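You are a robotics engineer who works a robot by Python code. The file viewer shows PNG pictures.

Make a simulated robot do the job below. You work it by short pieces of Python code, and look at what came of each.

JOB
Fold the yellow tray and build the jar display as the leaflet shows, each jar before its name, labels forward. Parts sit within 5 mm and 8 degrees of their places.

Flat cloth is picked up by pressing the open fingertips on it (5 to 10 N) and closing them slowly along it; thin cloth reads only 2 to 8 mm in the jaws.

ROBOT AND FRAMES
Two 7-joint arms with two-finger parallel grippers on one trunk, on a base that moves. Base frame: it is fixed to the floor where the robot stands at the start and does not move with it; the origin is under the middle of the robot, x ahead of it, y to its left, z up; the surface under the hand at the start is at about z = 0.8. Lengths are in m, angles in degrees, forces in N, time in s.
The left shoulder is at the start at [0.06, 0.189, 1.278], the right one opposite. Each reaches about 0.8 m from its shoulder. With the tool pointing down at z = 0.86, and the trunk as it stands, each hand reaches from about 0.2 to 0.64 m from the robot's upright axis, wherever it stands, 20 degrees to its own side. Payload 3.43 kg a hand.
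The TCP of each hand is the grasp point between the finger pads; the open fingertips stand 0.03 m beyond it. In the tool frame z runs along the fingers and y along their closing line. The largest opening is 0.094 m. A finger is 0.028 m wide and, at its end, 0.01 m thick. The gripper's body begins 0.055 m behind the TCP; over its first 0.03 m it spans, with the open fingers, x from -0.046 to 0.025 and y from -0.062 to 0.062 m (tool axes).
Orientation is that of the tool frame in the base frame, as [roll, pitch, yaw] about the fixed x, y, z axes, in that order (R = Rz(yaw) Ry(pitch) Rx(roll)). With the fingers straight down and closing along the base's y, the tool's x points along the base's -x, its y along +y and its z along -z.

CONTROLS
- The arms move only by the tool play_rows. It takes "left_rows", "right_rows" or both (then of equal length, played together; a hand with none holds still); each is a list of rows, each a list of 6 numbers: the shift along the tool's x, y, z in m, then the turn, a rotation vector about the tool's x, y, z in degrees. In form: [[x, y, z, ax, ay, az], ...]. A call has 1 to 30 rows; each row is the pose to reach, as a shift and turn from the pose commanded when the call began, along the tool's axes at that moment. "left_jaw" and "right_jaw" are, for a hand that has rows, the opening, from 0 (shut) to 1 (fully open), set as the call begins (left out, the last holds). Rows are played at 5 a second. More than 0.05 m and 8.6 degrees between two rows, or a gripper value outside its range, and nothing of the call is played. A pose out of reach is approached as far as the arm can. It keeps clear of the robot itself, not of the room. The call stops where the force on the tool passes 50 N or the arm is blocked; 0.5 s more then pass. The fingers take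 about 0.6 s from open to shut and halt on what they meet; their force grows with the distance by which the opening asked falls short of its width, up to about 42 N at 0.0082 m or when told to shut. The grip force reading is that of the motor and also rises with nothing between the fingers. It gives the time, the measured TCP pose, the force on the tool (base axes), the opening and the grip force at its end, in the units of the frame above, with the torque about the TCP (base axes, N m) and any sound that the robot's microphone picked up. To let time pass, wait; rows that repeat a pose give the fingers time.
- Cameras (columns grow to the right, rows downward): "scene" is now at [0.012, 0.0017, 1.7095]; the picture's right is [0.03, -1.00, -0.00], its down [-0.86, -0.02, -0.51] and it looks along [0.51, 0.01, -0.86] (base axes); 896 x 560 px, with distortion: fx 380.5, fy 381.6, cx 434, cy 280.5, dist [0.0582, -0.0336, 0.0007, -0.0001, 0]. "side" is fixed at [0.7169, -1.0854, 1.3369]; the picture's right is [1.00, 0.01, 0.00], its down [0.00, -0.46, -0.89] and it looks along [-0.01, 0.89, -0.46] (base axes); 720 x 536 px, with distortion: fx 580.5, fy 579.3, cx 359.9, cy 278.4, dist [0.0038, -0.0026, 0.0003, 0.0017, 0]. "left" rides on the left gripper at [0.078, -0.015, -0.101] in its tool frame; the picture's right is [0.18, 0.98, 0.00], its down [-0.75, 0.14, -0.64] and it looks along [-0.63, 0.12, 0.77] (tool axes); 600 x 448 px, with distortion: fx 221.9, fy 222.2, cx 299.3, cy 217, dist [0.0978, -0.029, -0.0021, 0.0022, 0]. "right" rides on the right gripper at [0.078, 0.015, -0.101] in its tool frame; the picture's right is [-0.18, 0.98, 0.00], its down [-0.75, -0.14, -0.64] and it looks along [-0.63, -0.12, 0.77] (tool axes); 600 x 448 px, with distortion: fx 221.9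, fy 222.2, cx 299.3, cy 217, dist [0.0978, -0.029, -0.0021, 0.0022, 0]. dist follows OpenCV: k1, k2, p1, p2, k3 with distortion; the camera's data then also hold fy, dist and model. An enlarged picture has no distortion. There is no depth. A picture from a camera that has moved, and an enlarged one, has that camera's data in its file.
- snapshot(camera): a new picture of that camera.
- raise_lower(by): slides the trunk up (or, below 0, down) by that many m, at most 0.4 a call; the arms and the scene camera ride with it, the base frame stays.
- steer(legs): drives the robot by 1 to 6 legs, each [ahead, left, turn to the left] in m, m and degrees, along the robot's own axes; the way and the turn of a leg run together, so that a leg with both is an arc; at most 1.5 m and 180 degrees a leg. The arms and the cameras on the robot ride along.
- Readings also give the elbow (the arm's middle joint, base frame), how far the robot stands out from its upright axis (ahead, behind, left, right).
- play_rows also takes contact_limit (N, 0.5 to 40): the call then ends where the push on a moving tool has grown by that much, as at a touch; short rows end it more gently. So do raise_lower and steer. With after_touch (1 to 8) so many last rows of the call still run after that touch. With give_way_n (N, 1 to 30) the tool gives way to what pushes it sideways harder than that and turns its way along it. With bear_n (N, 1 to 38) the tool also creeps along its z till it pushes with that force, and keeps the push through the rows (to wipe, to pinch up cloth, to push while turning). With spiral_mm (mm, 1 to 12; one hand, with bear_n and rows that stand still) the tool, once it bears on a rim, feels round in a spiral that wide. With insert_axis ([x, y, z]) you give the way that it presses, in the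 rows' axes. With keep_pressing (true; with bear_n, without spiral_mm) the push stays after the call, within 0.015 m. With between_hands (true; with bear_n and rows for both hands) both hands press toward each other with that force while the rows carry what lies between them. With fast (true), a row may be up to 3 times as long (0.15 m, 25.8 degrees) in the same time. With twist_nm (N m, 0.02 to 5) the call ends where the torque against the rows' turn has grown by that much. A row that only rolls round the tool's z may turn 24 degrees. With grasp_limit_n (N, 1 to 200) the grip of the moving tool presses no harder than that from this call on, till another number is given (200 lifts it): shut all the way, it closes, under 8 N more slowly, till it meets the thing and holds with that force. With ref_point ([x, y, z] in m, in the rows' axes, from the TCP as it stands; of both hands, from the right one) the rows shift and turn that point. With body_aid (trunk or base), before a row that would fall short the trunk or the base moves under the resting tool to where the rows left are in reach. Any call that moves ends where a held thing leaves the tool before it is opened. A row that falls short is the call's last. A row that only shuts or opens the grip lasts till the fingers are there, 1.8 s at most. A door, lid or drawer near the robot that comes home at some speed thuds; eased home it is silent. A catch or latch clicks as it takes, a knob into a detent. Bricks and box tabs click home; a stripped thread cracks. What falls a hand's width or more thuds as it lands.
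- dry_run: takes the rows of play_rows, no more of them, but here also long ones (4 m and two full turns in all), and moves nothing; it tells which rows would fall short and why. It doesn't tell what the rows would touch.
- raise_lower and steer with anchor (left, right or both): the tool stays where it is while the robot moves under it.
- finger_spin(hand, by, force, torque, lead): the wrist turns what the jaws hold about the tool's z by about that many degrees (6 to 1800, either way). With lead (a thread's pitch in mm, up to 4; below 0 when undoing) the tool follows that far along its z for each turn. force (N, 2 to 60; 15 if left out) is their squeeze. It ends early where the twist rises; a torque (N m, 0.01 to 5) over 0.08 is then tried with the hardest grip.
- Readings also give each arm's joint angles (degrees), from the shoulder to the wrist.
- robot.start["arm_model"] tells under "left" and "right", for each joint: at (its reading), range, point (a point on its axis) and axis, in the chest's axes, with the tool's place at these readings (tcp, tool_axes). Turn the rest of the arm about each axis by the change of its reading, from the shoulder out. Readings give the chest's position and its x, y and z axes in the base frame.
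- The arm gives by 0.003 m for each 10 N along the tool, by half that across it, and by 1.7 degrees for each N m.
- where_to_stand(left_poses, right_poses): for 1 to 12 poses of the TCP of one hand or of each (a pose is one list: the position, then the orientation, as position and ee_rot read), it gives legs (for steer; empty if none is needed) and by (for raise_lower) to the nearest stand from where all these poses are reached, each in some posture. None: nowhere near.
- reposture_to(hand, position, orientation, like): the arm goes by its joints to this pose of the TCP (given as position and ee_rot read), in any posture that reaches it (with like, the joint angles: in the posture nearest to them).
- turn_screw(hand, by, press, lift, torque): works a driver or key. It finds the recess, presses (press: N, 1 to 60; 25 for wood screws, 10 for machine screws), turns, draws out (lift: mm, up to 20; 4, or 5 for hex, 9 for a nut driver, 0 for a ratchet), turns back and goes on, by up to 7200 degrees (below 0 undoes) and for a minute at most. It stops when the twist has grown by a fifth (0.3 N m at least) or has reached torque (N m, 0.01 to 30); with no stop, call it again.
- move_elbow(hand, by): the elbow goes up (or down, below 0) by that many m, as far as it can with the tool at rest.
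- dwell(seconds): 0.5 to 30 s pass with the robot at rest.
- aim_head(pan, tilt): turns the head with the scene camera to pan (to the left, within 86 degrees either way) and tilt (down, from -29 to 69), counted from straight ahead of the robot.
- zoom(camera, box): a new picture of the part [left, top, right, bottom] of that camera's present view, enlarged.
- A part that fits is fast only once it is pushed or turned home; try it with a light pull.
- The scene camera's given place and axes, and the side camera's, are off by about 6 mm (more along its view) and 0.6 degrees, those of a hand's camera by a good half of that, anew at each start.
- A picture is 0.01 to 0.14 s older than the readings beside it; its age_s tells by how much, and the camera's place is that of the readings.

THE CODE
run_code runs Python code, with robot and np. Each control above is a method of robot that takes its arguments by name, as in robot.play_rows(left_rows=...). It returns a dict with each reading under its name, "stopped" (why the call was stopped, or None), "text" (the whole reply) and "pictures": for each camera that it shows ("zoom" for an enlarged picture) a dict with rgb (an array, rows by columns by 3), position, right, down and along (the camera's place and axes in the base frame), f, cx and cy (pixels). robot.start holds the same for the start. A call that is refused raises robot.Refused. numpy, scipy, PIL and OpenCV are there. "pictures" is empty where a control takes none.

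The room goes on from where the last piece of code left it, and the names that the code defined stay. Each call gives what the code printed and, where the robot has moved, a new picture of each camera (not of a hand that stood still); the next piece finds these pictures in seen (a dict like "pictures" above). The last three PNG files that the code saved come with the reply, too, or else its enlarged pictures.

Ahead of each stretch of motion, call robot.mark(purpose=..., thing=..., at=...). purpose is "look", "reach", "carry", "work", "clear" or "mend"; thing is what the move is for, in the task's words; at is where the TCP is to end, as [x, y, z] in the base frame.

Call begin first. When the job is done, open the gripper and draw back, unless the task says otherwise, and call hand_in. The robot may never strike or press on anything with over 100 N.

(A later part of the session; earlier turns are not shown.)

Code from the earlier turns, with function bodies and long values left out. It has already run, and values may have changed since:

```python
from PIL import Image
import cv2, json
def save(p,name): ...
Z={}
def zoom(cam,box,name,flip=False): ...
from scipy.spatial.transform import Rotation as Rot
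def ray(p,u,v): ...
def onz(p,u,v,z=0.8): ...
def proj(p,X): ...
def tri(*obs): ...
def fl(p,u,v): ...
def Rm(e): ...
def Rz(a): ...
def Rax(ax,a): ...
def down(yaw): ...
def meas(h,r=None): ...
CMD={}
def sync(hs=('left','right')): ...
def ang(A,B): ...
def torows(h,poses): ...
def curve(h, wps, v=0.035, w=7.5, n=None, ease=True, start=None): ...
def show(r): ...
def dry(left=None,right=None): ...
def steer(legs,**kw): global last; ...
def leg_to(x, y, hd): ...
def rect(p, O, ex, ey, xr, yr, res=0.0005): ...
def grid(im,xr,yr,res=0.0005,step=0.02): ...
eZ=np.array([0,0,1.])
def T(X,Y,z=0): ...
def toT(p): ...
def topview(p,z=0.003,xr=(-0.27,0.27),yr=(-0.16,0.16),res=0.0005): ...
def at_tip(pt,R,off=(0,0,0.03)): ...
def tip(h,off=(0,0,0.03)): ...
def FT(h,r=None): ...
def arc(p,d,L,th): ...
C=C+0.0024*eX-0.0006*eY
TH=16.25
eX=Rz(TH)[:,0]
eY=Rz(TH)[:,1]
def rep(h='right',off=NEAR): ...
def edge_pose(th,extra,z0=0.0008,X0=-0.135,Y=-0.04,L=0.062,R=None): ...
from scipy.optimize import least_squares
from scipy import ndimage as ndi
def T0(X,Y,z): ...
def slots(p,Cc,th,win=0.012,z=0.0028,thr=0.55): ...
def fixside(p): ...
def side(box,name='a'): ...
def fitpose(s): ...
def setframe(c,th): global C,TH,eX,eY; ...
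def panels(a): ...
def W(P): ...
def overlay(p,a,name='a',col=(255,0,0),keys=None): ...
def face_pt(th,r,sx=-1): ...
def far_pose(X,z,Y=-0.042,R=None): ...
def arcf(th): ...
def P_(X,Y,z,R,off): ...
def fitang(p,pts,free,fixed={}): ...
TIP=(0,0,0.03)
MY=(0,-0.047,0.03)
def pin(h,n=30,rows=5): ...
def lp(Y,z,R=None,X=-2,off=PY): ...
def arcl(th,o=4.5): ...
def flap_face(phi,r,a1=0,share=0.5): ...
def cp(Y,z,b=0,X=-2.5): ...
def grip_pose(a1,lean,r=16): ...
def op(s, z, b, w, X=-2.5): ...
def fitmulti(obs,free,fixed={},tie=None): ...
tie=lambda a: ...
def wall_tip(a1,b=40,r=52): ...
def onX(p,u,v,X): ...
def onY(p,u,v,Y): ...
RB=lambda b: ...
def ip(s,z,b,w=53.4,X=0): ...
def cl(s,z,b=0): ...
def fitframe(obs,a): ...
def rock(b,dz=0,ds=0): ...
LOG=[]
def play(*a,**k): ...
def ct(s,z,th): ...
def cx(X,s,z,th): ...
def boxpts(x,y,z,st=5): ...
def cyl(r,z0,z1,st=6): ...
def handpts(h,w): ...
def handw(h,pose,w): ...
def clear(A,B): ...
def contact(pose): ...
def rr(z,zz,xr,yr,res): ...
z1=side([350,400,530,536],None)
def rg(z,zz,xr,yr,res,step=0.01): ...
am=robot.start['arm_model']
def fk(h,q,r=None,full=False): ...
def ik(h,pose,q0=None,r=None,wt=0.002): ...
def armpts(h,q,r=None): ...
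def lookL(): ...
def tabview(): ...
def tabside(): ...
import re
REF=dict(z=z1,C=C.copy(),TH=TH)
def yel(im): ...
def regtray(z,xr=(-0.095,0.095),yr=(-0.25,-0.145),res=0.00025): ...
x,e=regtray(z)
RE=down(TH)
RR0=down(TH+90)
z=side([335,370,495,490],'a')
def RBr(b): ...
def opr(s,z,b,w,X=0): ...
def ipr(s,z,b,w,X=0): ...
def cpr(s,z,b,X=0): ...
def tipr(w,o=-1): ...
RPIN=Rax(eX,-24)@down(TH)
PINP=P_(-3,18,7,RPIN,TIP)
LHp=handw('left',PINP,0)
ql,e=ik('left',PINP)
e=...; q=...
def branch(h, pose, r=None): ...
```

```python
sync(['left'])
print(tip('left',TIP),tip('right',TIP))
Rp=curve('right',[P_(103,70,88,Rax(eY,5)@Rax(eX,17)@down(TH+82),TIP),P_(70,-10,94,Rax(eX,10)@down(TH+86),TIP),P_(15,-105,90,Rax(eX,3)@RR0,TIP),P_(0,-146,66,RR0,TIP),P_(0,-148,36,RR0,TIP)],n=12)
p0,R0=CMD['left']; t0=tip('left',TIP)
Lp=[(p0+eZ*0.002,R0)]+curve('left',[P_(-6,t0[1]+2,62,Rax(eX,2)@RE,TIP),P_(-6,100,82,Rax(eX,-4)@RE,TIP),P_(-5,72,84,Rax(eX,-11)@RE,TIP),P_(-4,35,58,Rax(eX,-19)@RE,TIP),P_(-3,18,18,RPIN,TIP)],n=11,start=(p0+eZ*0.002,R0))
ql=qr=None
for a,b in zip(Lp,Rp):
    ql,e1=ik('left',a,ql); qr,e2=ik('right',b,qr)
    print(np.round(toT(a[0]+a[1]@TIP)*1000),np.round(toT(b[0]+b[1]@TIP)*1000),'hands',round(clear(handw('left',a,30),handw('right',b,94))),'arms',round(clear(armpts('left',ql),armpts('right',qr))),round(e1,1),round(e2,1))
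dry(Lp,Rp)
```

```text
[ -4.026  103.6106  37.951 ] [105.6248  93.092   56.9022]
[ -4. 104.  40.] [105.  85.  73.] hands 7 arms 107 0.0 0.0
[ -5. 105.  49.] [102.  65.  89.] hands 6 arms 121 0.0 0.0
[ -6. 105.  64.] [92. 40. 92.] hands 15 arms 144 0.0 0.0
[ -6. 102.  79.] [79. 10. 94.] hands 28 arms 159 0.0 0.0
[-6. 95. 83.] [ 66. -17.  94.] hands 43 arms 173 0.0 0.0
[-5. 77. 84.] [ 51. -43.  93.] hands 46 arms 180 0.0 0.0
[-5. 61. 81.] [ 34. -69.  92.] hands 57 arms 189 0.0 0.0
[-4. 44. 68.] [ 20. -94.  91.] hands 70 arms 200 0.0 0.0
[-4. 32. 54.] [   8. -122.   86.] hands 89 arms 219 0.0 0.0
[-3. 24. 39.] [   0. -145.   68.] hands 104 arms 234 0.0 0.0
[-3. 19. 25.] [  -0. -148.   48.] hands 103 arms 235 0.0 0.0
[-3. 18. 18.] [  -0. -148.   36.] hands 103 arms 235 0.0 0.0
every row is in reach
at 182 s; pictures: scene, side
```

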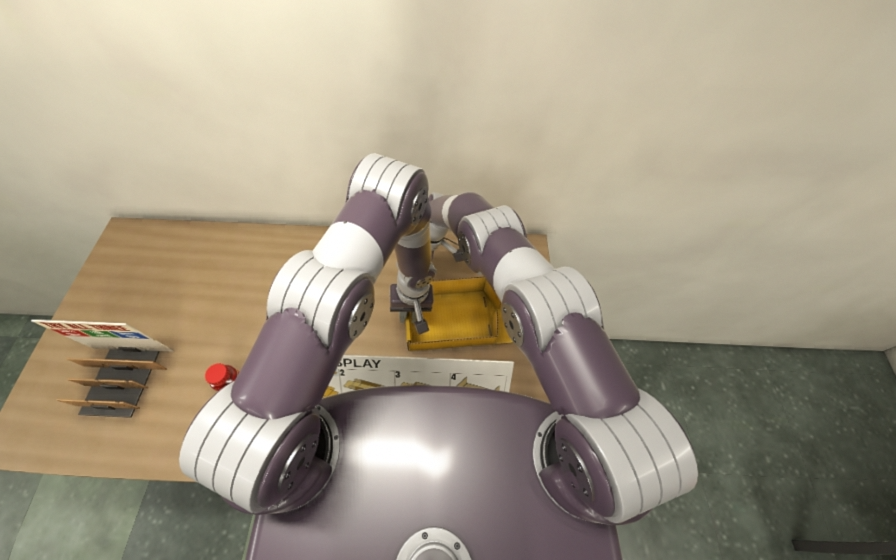

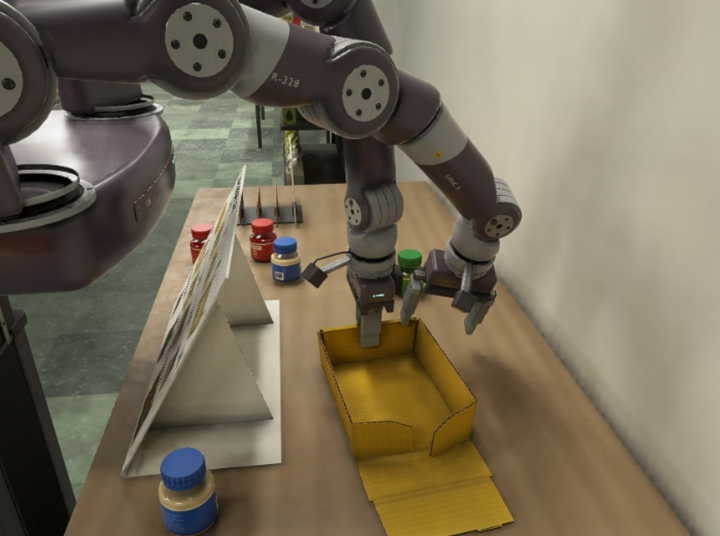

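```python
Rp=curve('right',[P_(110,68,88,Rax(eY,8)@Rax(eX,18)@down(TH+82),TIP),P_(78,-10,94,Rax(eY,3)@Rax(eX,11)@down(TH+86),TIP),P_(17,-105,90,Rax(eX,3)@RR0,TIP),P_(0,-146,66,RR0,TIP),P_(0,-146,36,RR0,TIP)],n=12)
st=(p0+eZ*0.002-eX*0.002,R0)
Lp=[st]+curve('left',[P_(-11,t0[1]+2,62,Rax(eX,2)@RE,TIP),P_(-10,100,82,Rax(eX,-4)@RE,TIP),P_(-6,72,84,Rax(eX,-11)@RE,TIP),P_(-2,35,58,Rax(eX,-19)@RE,TIP),P_(0,18,17,RPIN,TIP)],n=11,start=st)
print([round(clear(handw('left',a,30),handw('right',b,94))) for a,b in zip(Lp,Rp)])
robot.mark(purpose='reach',thing='yellow tray',at=list(Rp[-1][0]))
r=play(Lp,Rp,left_jaw=30/94,quiet=True); rep('right',TIP); rep('left',TIP)
if r['stopped'] is None:
    p,R=CMD['left']
    robot.mark(purpose='work',thing='yellow tray',at=list(p-[0,0,0.012]))
    r=play(left=[(p-[0,0,0.004],R),(p-[0,0,0.008],R)]+[(p-[0,0,0.011],R)]*4,left_jaw=0.0,bear_n=33,keep_pressing=True,insert_axis=list(map(float,R.T@np.array([0,0,-1.]))),quiet=True); rep('left',TIP); print(r['left_opening'])
z=side([300,280,560,520],'a'); overlay(z,dict(n=84,f=84,enr=78,efr=66),'a',keys=['enr','efr','n','f','r1'])
```

```text
[14, 18, 30, 39, 54, 51, 58, 70, 89, 104, 102, 101]
None tip [   0.6614 -147.872    36.1005] cmd [  -0. -146.   36.] F [0.1356 1.6222 1.2   ] T [-0.03, 0.01, -0.01] other F [ 0.5883  0.2529 -0.2   ]
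None tip [-0.4454 15.7611 18.6516] cmd [-0. 18. 17.] F [ 0.5883  0.2529 -0.2   ] T [0.04, -0.02, -0.02] other F [0.1356 1.6222 1.2   ]
None tip [ 0.0411 16.604   4.2795] cmd [ 0.0411 16.604   4.2795] F [-4.7331 -0.2005 29.67  ] T [-0.19, 0.06, 0.01] other F [-0.1257  0.2213 -0.34  ]
0.0
at 187 s; pictures: scene, right, left, side, a.png
```

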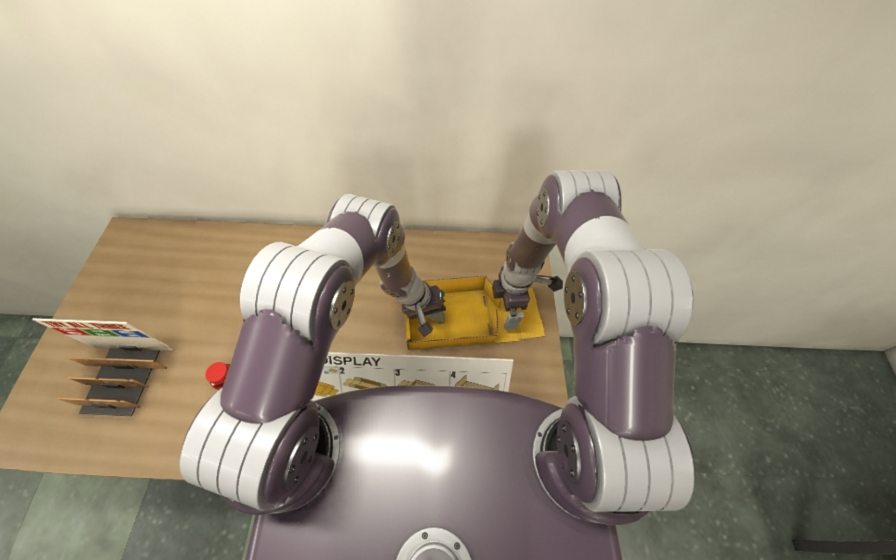

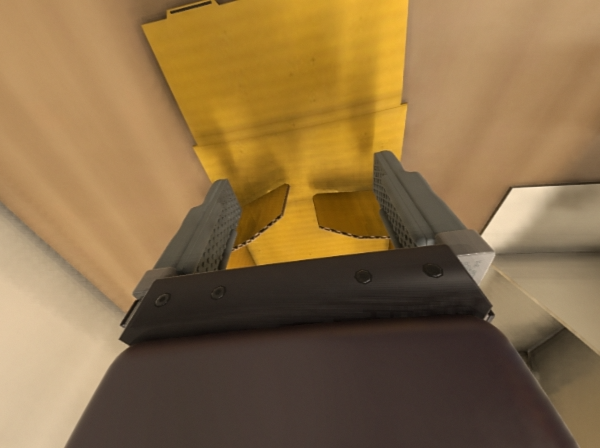

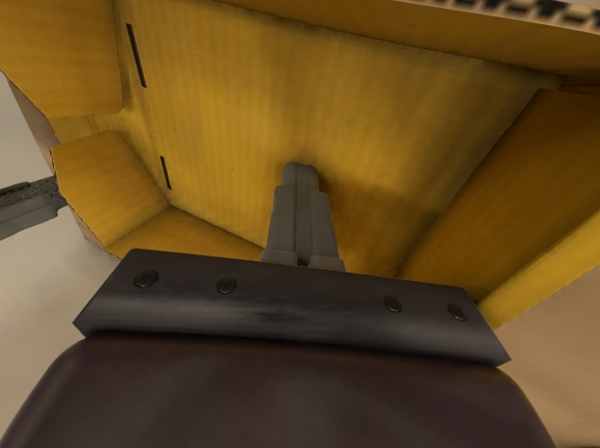

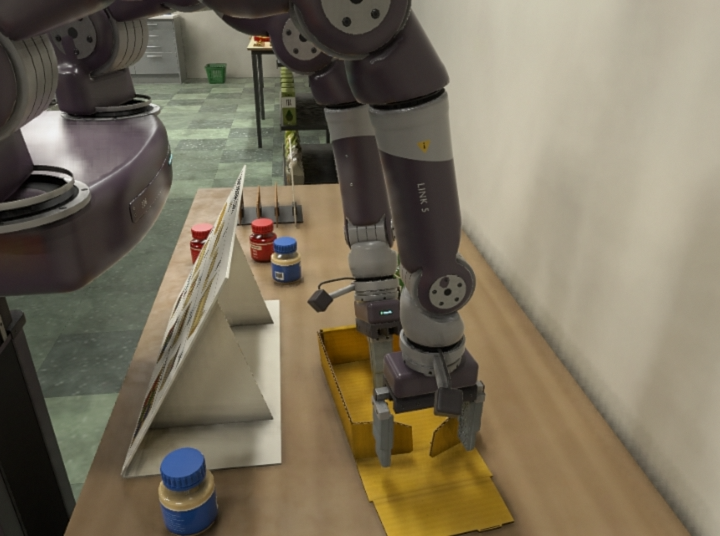

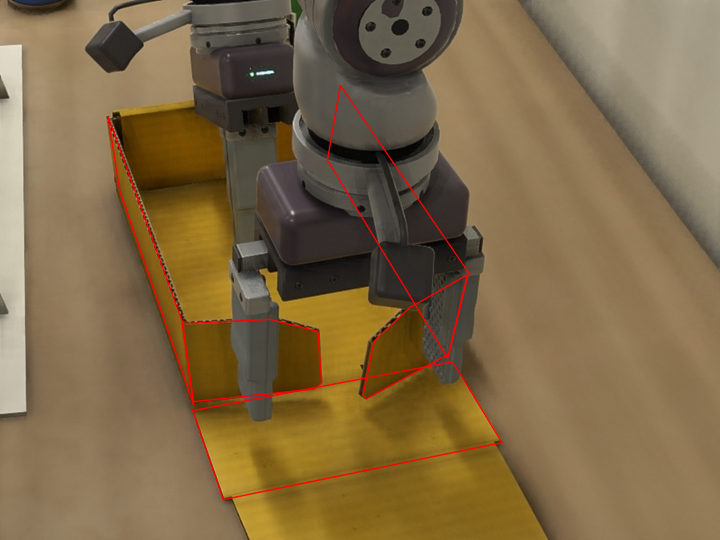

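```python
rows=curve('right',[P_(0,-120,34,RR0,TIP),P_(0,-77,34,RR0,TIP)],v=0.02)
robot.mark(purpose='work',thing='yellow tray',at=list(rows[-1][0]))
r=play(right=rows,quiet=True); rep('right',TIP)
assert r['stopped'] is None
last=robot.dwell(seconds=3); rep('right',TIP)
wps=[P_(0,-105,38,RR0,TIP),P_(0,-140,48,down(TH+86),TIP),P_(0,-172,56,down(TH+70),TIP),P_(0,-192,50,down(TH+36),TIP),opr(246,24,4,94),opr(245,3.0,4,94)]
Rp=curve('right',wps,v=0.03,w=8.2); print(len(Rp))
robot.mark(purpose='reach',thing='yellow tray',at=list(Rp[-1][0]))
r=play(right=Rp,quiet=True); rep('right',MY); print(r['right_ee_rot'],r['right_joint angles'])
z=side([335,370,535,520],'a'); overlay(z,dict(n=84,f=84,enr=86,efr=84),'a',keys=['enr','efr','n','f','r1'])
zr=zoom('right',[120,30,500,270],'b'); zl=zoom('left',[0,0,240,270],'c')
```

```text
None tip [ -0.4433 -80.1338  34.2008] cmd [  0. -77.  34.] F [ 0.0307 -1.7717 -0.1   ] T [-0.02, 0.0, -0.03] other F [-5.0427  0.144  32.2   ]
None tip [ -1.1683 -79.0002  35.1008] cmd [  0. -77.  34.] F [ 0.031 -0.942 -0.25 ] T [0.01, 0.0, 0.0] other F [-4.4467 -0.7047 32.11  ]
15
None tip [   0.3862 -246.1128    5.2511] cmd [   0. -245.    3.] F [-0.5687  0.5715  0.4   ] T [0.0, 0.0, 0.02] other F [-4.2715 -0.0684 31.2   ]
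[176.2, 0.1, -164.2] [7.2, 61.9, 36.4, 68.3, 14.4, 14.7, -27.8]
at 195 s; pictures: scene, right, side, a.png, b.png, c.png
```

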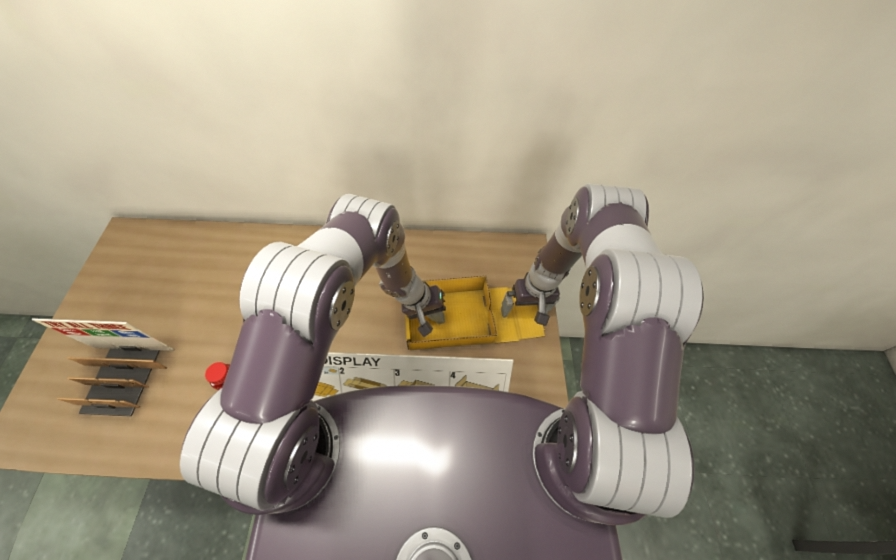

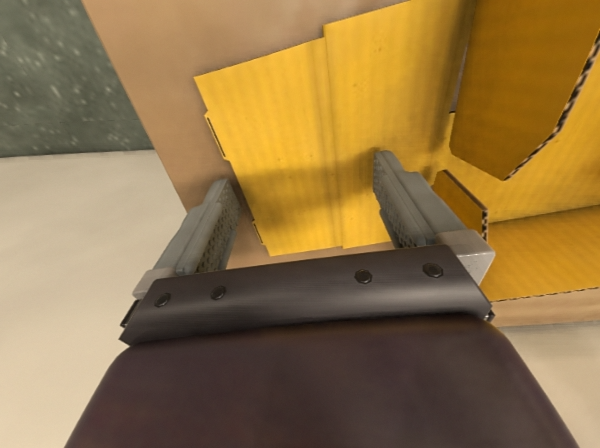

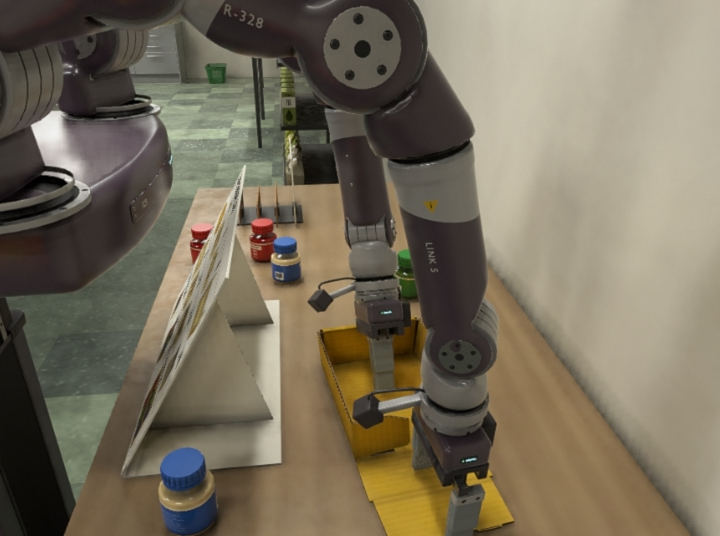

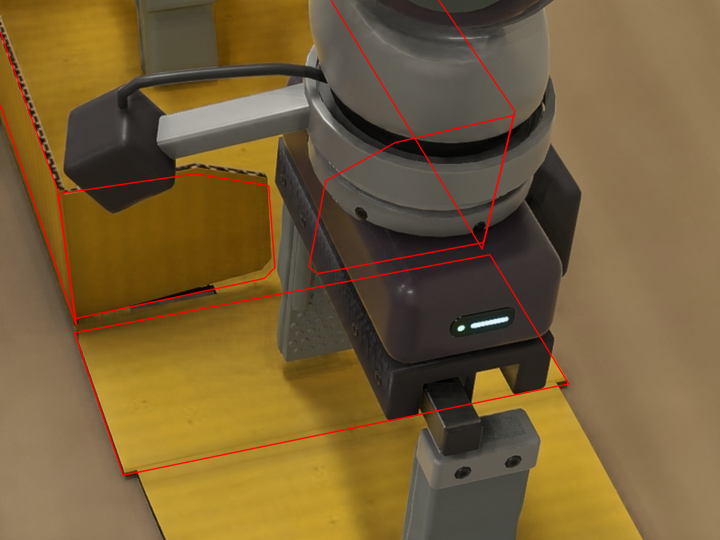

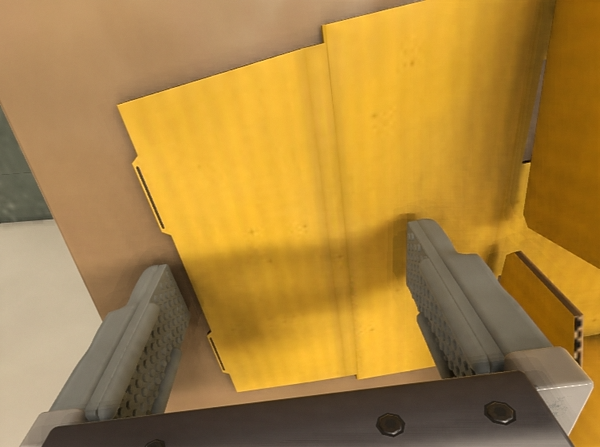

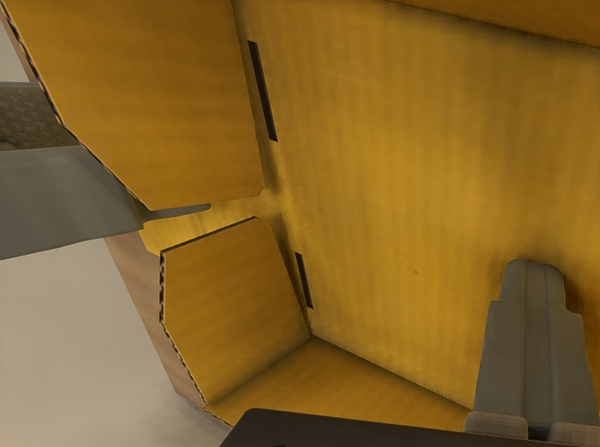

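```python
za=Z['a']
a_,e=fitmulti([(za,'enr',3,(266,177)),(za,'enr',2,(273,263)),(za,'enr',4,(194,168)),(zl,'enr',3,(146,209)),(zl,'enr',2,(259,195)),(zl,'efr',3,(161,252)),(zl,'efr',2,(255,217)),(zl,'efr',4,(163,322))],dict(enr=92,efr=90),fixed=dict(n=84,f=84)); print(a_,e)
overlay(zl,{**a_,'n':84,'f':84},'c',keys=['enr','efr','n','f','base'])
for uv in ((119,104),(137,153),(172,233),(211,331),(238,391),(323,25)): print(uv,np.round(toT(onz(zr,*uv,0.8028))*1000,1))
for uv in ((249,40),(272,141),(296,253),(308,308)): print('slot by left',np.round(toT(onz(zl,*uv,0.8028))*1000,1))
```

```text
{'enr': np.float64(87.2), 'efr': np.float64(80.4)} [ 0.4  1.9  0.1  0.4  0.   1.1  3.5 -1.1 -0.8  0.   0.1  0.4 -2.3  0.2  3.4  0.2]
(119, 104) [ -66.4 -239.8    2.8]
(137, 153) [ -52.  -240.4    2.8]
(172, 233) [ -22.5 -239.5    2.8]
(211, 331) [  28.  -239.9    2.8]
(238, 391) [  72.3 -238.5    2.8]
(323, 25) [ -74.1 -174.8    2.8]
slot by left [ -58.5 -110.7    2.8]
slot by left [ -25.  -110.3    2.8]
slot by left [  26.3 -110.7    2.8]
slot by left [  59.6 -110.9    2.8]
at 195 s; pictures: c.png
```

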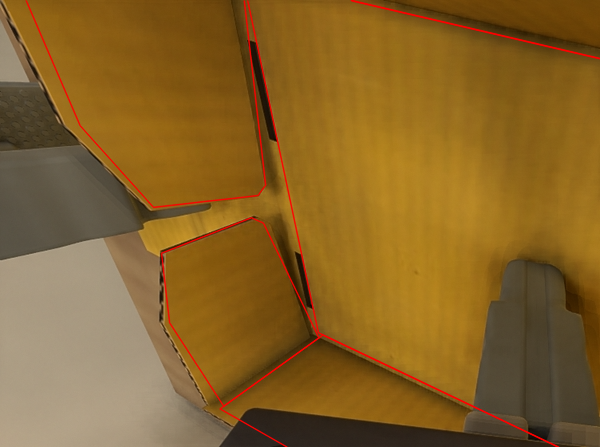

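```python
dS,dZ=-1.1,-2.0   # measured minus commanded, taken out of the aim
rows=[opr(243+dS,1.2+dZ,4,94),opr(239.8+dS,0.7+dZ,4,94),opr(236.8+dS,0.7+dZ,4,94)]+[opr(235+dS,0.8+dZ,4,94)]*2
robot.mark(purpose='work',thing='yellow tray',at=list(rows[-1][0]))
r=play(right=rows,quiet=True); rep('right',MY); print(r['right_ee_rot'])
zr=zoom('right',[180,140,280,215],'b')
```

```text
None tip [  -0.1508 -240.7737    1.3232] cmd [   0.  -233.9   -1.2] F [ -1.7944 -16.3089   0.2   ] T [-0.55, -0.03, -0.03] other F [-2.6617  5.4005 32.    ]
[176.8, 0.1, -164.5]
at 197 s; pictures: scene, right, side, b.png
```

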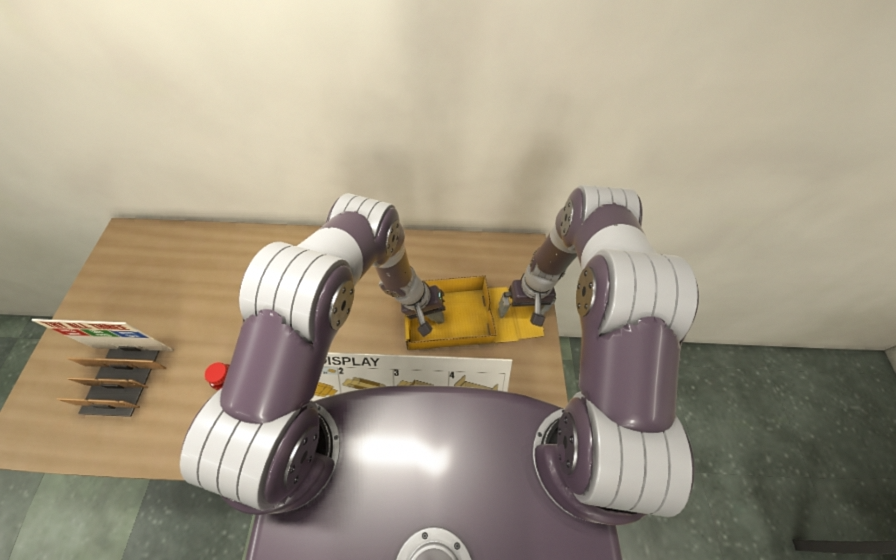

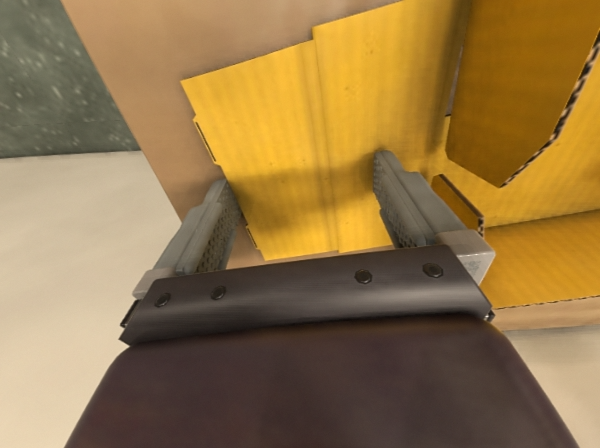

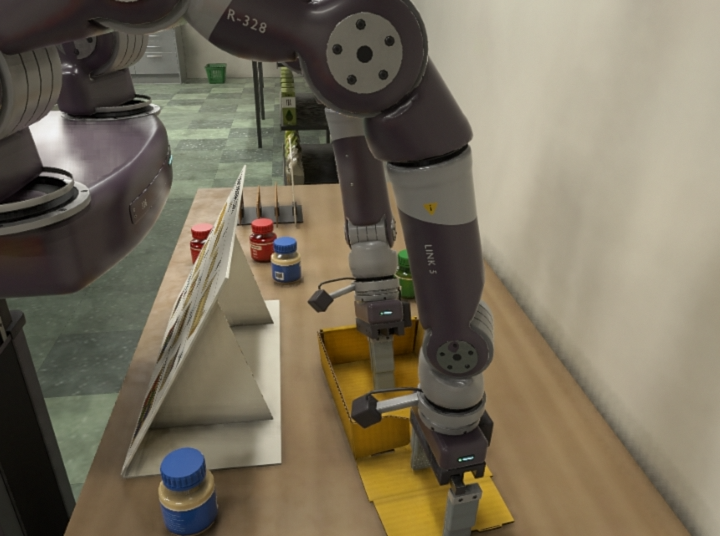

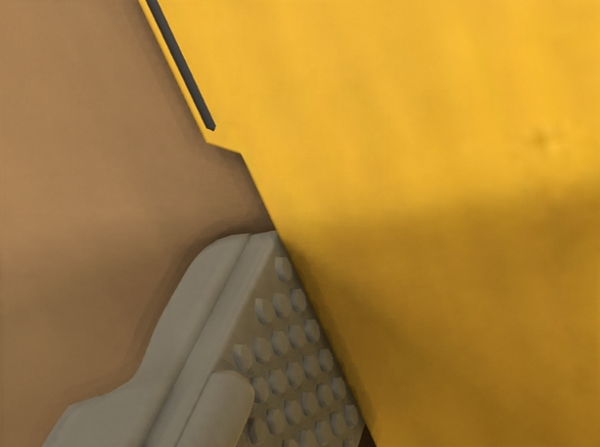

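```python
def arcr(th,o,b,dz=0): t=np.radians(th); return opr(239.8-63*(1-np.cos(t))-o,-1.3+63*np.sin(t)-dz,b,94)
rows=[arcr(*a) for a in ((2,4.6,4),(6,4.2,5),(12,4.2,6),(20,4.2,7.5),(29,4.2,9),(39,4,10.5),(50,3.6,12,0.5),(61,3,12,1.5),(72,2.3,12,4))]
for f,rr_,b,dz in ((84,53,13,0),(98,49,14,0),(112,46,17,0),(126,45,20,0),(139,46,23,0),(150,49,26,0),(159,53,28,0.8),(165,55.5,30,1.8),(167,56,30,2)):
    s_,z_=flap_face(f,rr_); rows.append(opr(s_-1.2,z_-2.4-0.5+dz,b,94))
print([tuple(np.round(toT(p+R@np.array(MY))[1:]*1000,1).tolist()) for p,R in rows])
robot.mark(purpose='work',thing='yellow tray',at=list(rows[-1][0]))
r=play(right=rows,quiet=True); rep('right',MY)
z=side([335,370,535,520],'a'); overlay(z,dict(n=84,f=84,enr=90,efr=86,r2=83,r3=83),'a',keys=['r3','r1'])
zr=zoom('right',[120,30,500,270],'b'); overlay(zr,dict(r2=83,r3=83),'b',keys=['r3','r1'])
```

```text
[(-235.2, 0.9), (-235.3, 5.3), (-234.2, 11.8), (-231.8, 20.2), (-227.7, 29.2), (-221.8, 38.3), (-213.7, 46.5), (-204.3, 52.3), (-194.0, 54.6), (-183.6, 55.4), (-170.6, 52.1), (-159.5, 47.1), (-149.4, 41.5), (-140.3, 35.8), (-131.7, 30.5), (-124.0, 26.0), (-119.4, 22.5), (-118.3, 20.9)]
None tip [   0.3165 -118.8276   21.2195] cmd [   0.     -118.286    20.9196] F [-0.5225  1.4923  0.1   ] T [0.02, 0.02, 0.02] other F [-3.3311  0.7099 31.5   ]
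at 201 s; pictures: scene, right, side, a.png, b.png
```

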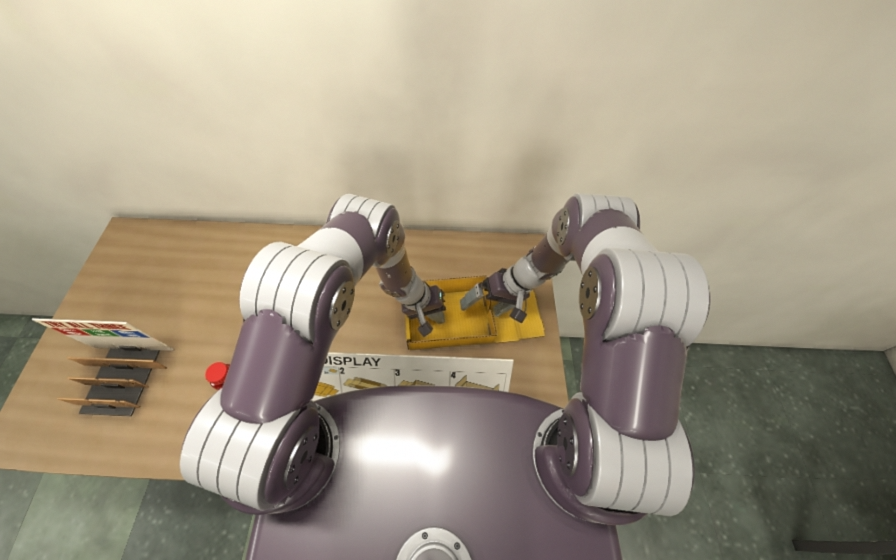

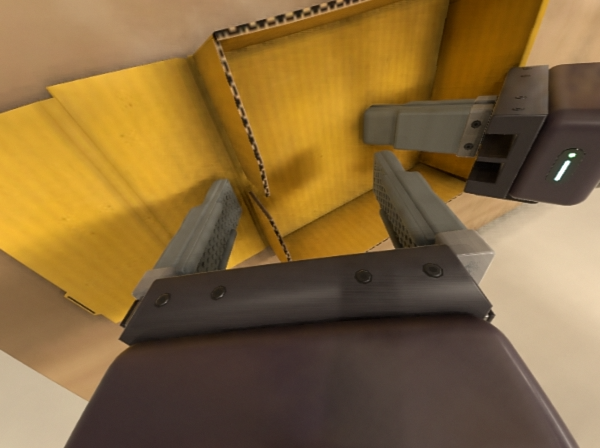

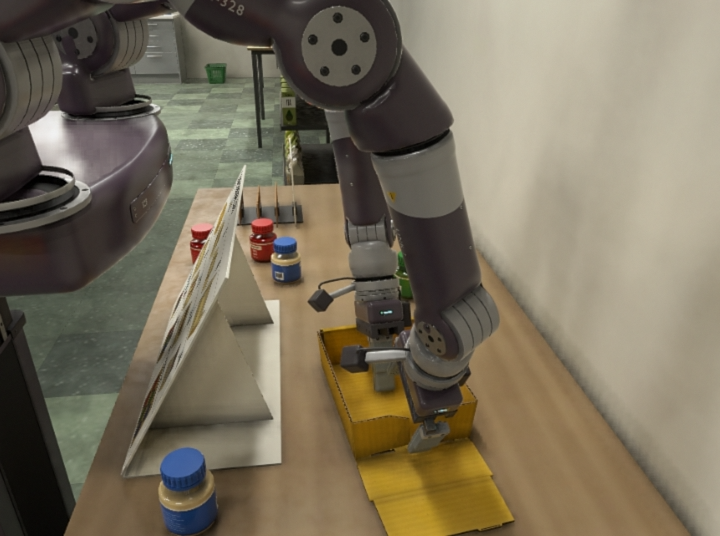

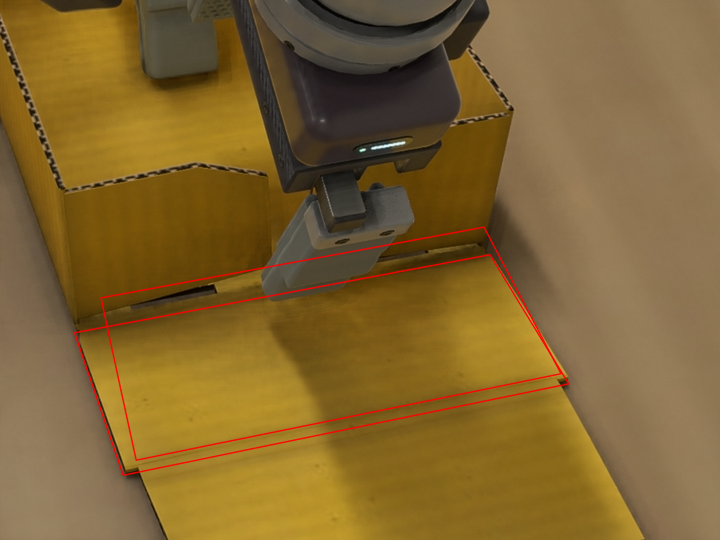

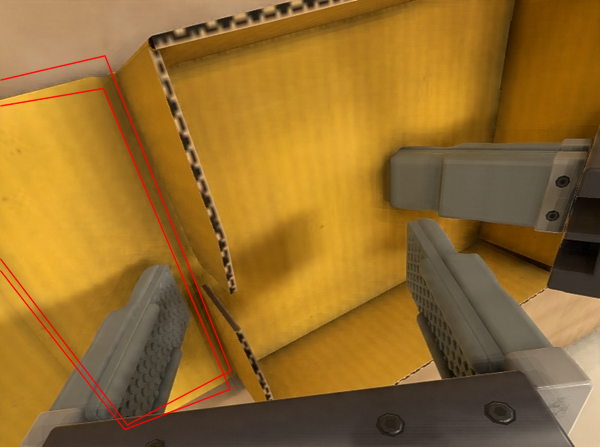

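```python
wps=[opr(150,31,28,94),opr(200,41,20,94),opr(235,30,10,94),opr(245,14,4,94),opr(244.5,3.5,4,94)]
Rp=curve('right',wps,v=0.03)
print([tuple(np.round(toT(p+R@np.array((0,0.052,0.03)))[1:]*1000).tolist()) for p,R in Rp])
robot.mark(purpose='mend',thing='yellow tray',at=list(opr(244,0.3,4,94)[0]))
r=play(right=Rp,quiet=True); rep('right',MY)
rows=[opr(244,z_,4,94) for z_ in (1.5,0,-1.5,-3,-4.5)]
r=play(right=rows,quiet=True); rep('right',MY); print(r['right_ee_rot'])
zr=zoom('right',[180,140,280,215],'b'); side([430,500,500,536],'a')
```

```text
[(-46.0, 74.0), (-72.0, 77.0), (-99.0, 76.0), (-123.0, 65.0), (-139.0, 43.0), (-146.0, 20.0), (-146.0, 10.0)]
None tip [   2.1642 -246.3168    4.3386] cmd [  -0.  -244.5    3.5] F [ 0.9907 -0.1691  0.    ] T [-0.02, -0.04, 0.01] other F [-3.7433  0.7197 31.5   ]
None tip [   2.7471 -246.3359   -0.0553] cmd [  -0.  -244.    -4.5] F [1.3652 2.3208 8.1   ] T [-0.4, -0.07, -0.03] other F [-4.713  -1.2952 34.7   ]
[176.7, 0.3, -164.4]
at 204 s; pictures: scene, right, side, b.png, a.png
```

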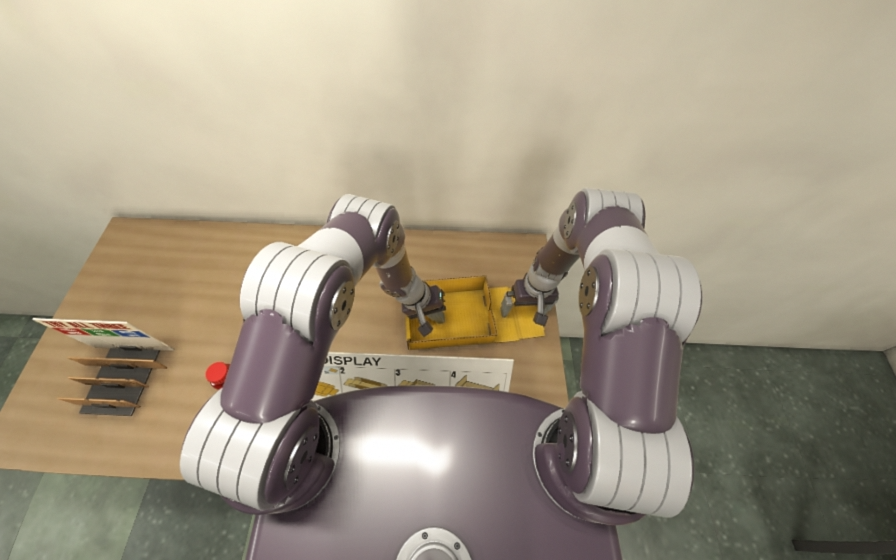

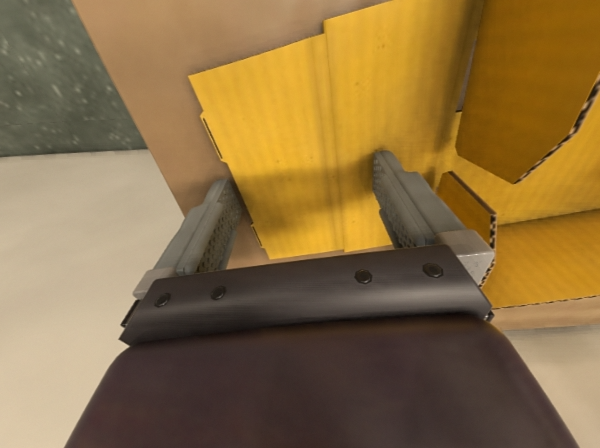

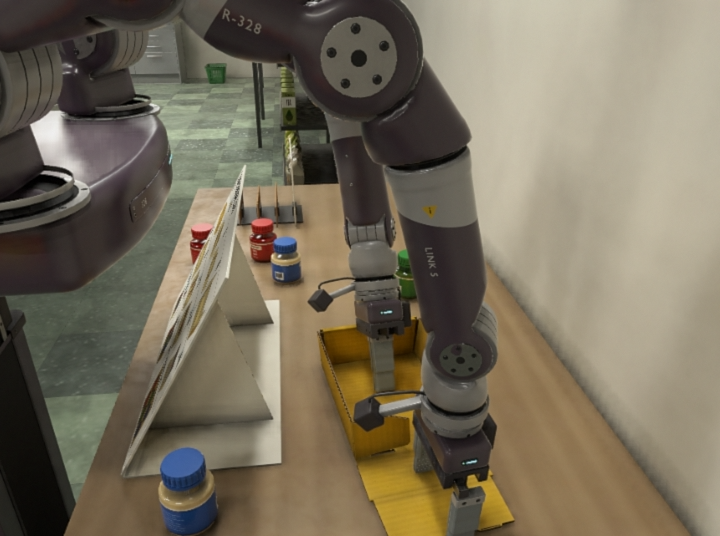

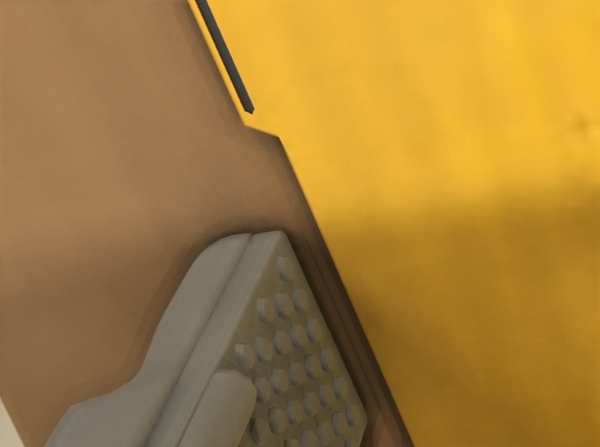

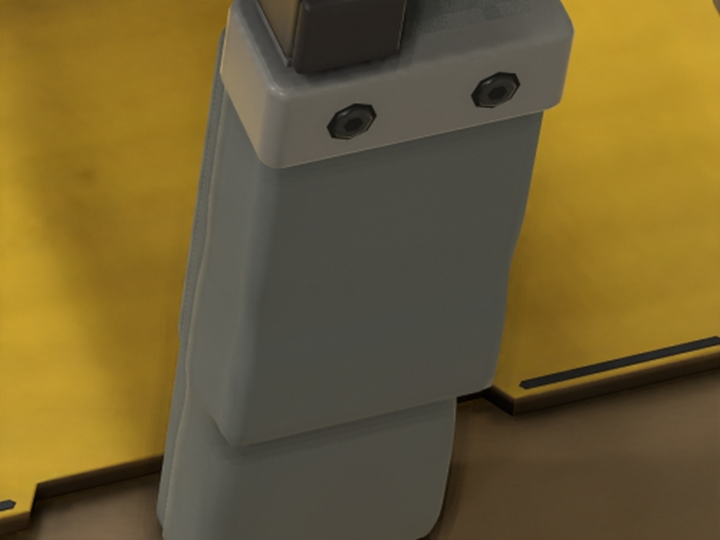

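```python
rows=[opr(241,-2.8,4,94),opr(237.5,-2.8,4,94),opr(234.5,-2.8,4,94),opr(233.8,-2.8,4,94)]
robot.mark(purpose='work',thing='yellow tray',at=list(arcr(25,5.5,4)[0]))
r=play(right=rows,quiet=True); rep('right',MY)
zr=zoom('right',[180,140,280,215],'b')
rows=[arcr(*a) for a in ((1.5,5.8,4,0),(5,5.6,4,0),(10,5.5,4,0),(17,5.5,4,0),(25,5.5,4.5,0))]
r=play(right=rows,quiet=True); rep('right',MY)
zr=zoom('right',[150,100,330,235],'c')
z=side([380,440,510,536],'a')
```

```text
None tip [   1.8633 -239.8389    0.6821] cmd [   0.  -233.8   -2.8] F [ -3.1749 -14.1655   5.7   ] T [-0.79, 0.0, -0.02] other F [-3.0068  4.1472 34.2   ]
None tip [   0.4545 -233.5147   28.6455] cmd [   0.     -228.3974   25.325 ] F [  0.4091 -15.4636   6.1   ] T [-0.77, -0.22, 0.08] other F [-3.0432  3.6386 34.5   ]
at 206 s; pictures: scene, right, side, b.png, c.png, a.png
```

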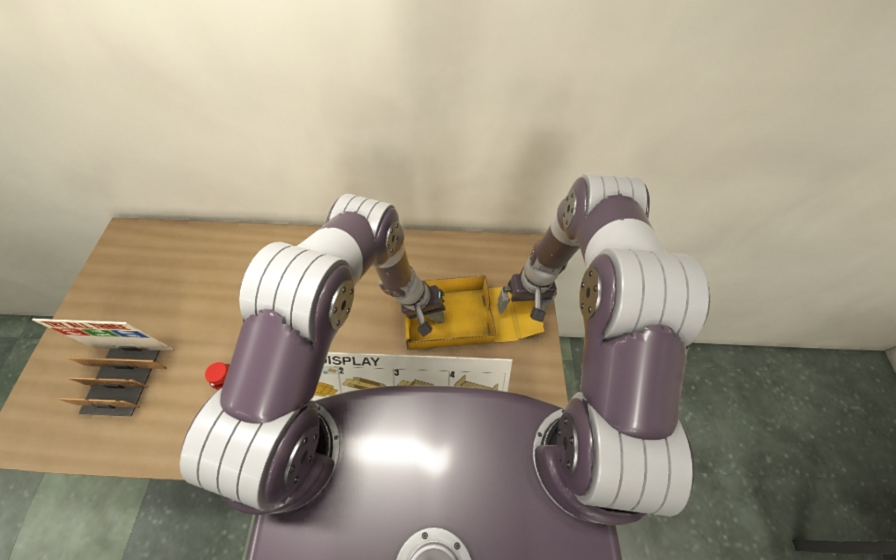

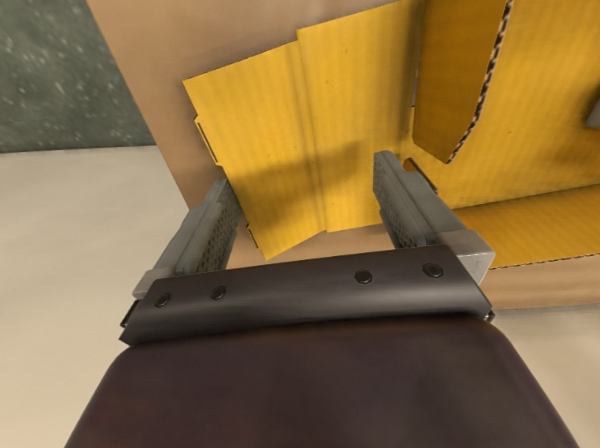

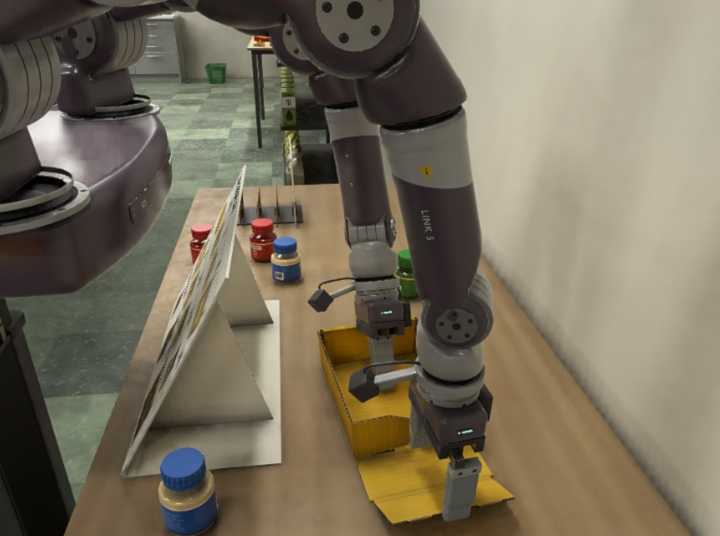

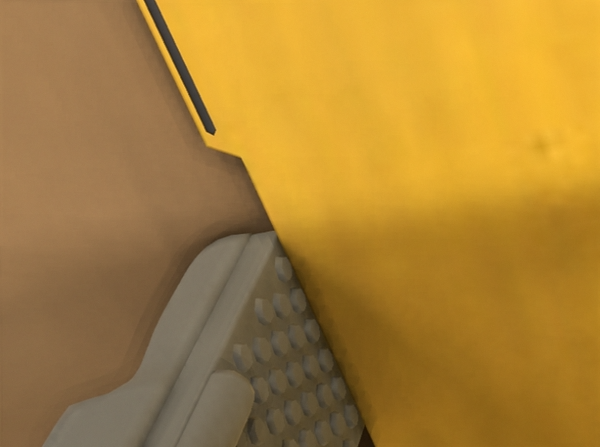

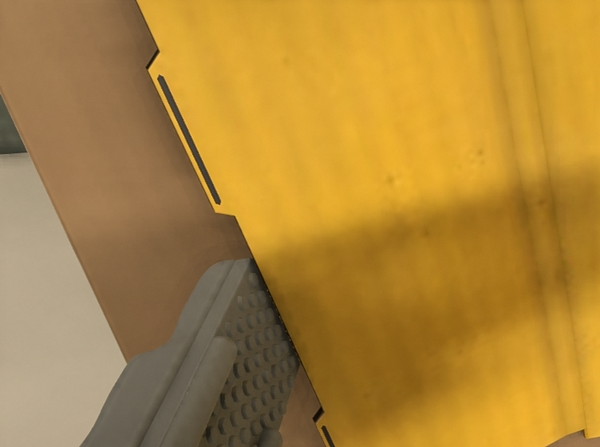

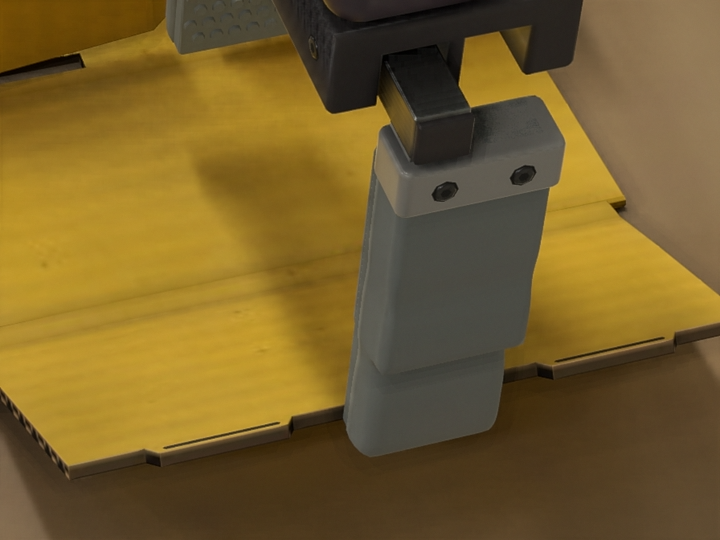

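```python
rows=[arcr(*a) for a in ((33,5.5,6,0),(42,5.3,8,0),(51,4.8,9.5,0.3),(61,4,10,1.0),(72,3,10,3.5))]
for f,rr_,b in ((84,53,11),(98,49,13)):
    s_,z_=flap_face(f,rr_); rows.append(opr(s_-1.5,z_-2.9,b,94))
robot.mark(purpose='work',thing='yellow tray',at=list(opr(118,21,30,94)[0]))
r=play(right=rows,quiet=True); rep('right',MY)
z=side([335,370,535,520],'a'); overlay(z,dict(n=84,f=84,enr=90,efr=86,r2=49,r3=49),'a',keys=['r3','r1'])
zr=zoom('right',[120,30,500,270],'b')
```

```text
None tip [   0.6163 -170.5346   60.9924] cmd [   0.     -170.3313   52.1236] F [-1.5258  0.109  14.4   ] T [-0.6, 0.05, -0.05] other F [-3.204  -1.0884 33.1   ]
at 208 s; pictures: scene, right, side, a.png, b.png
```

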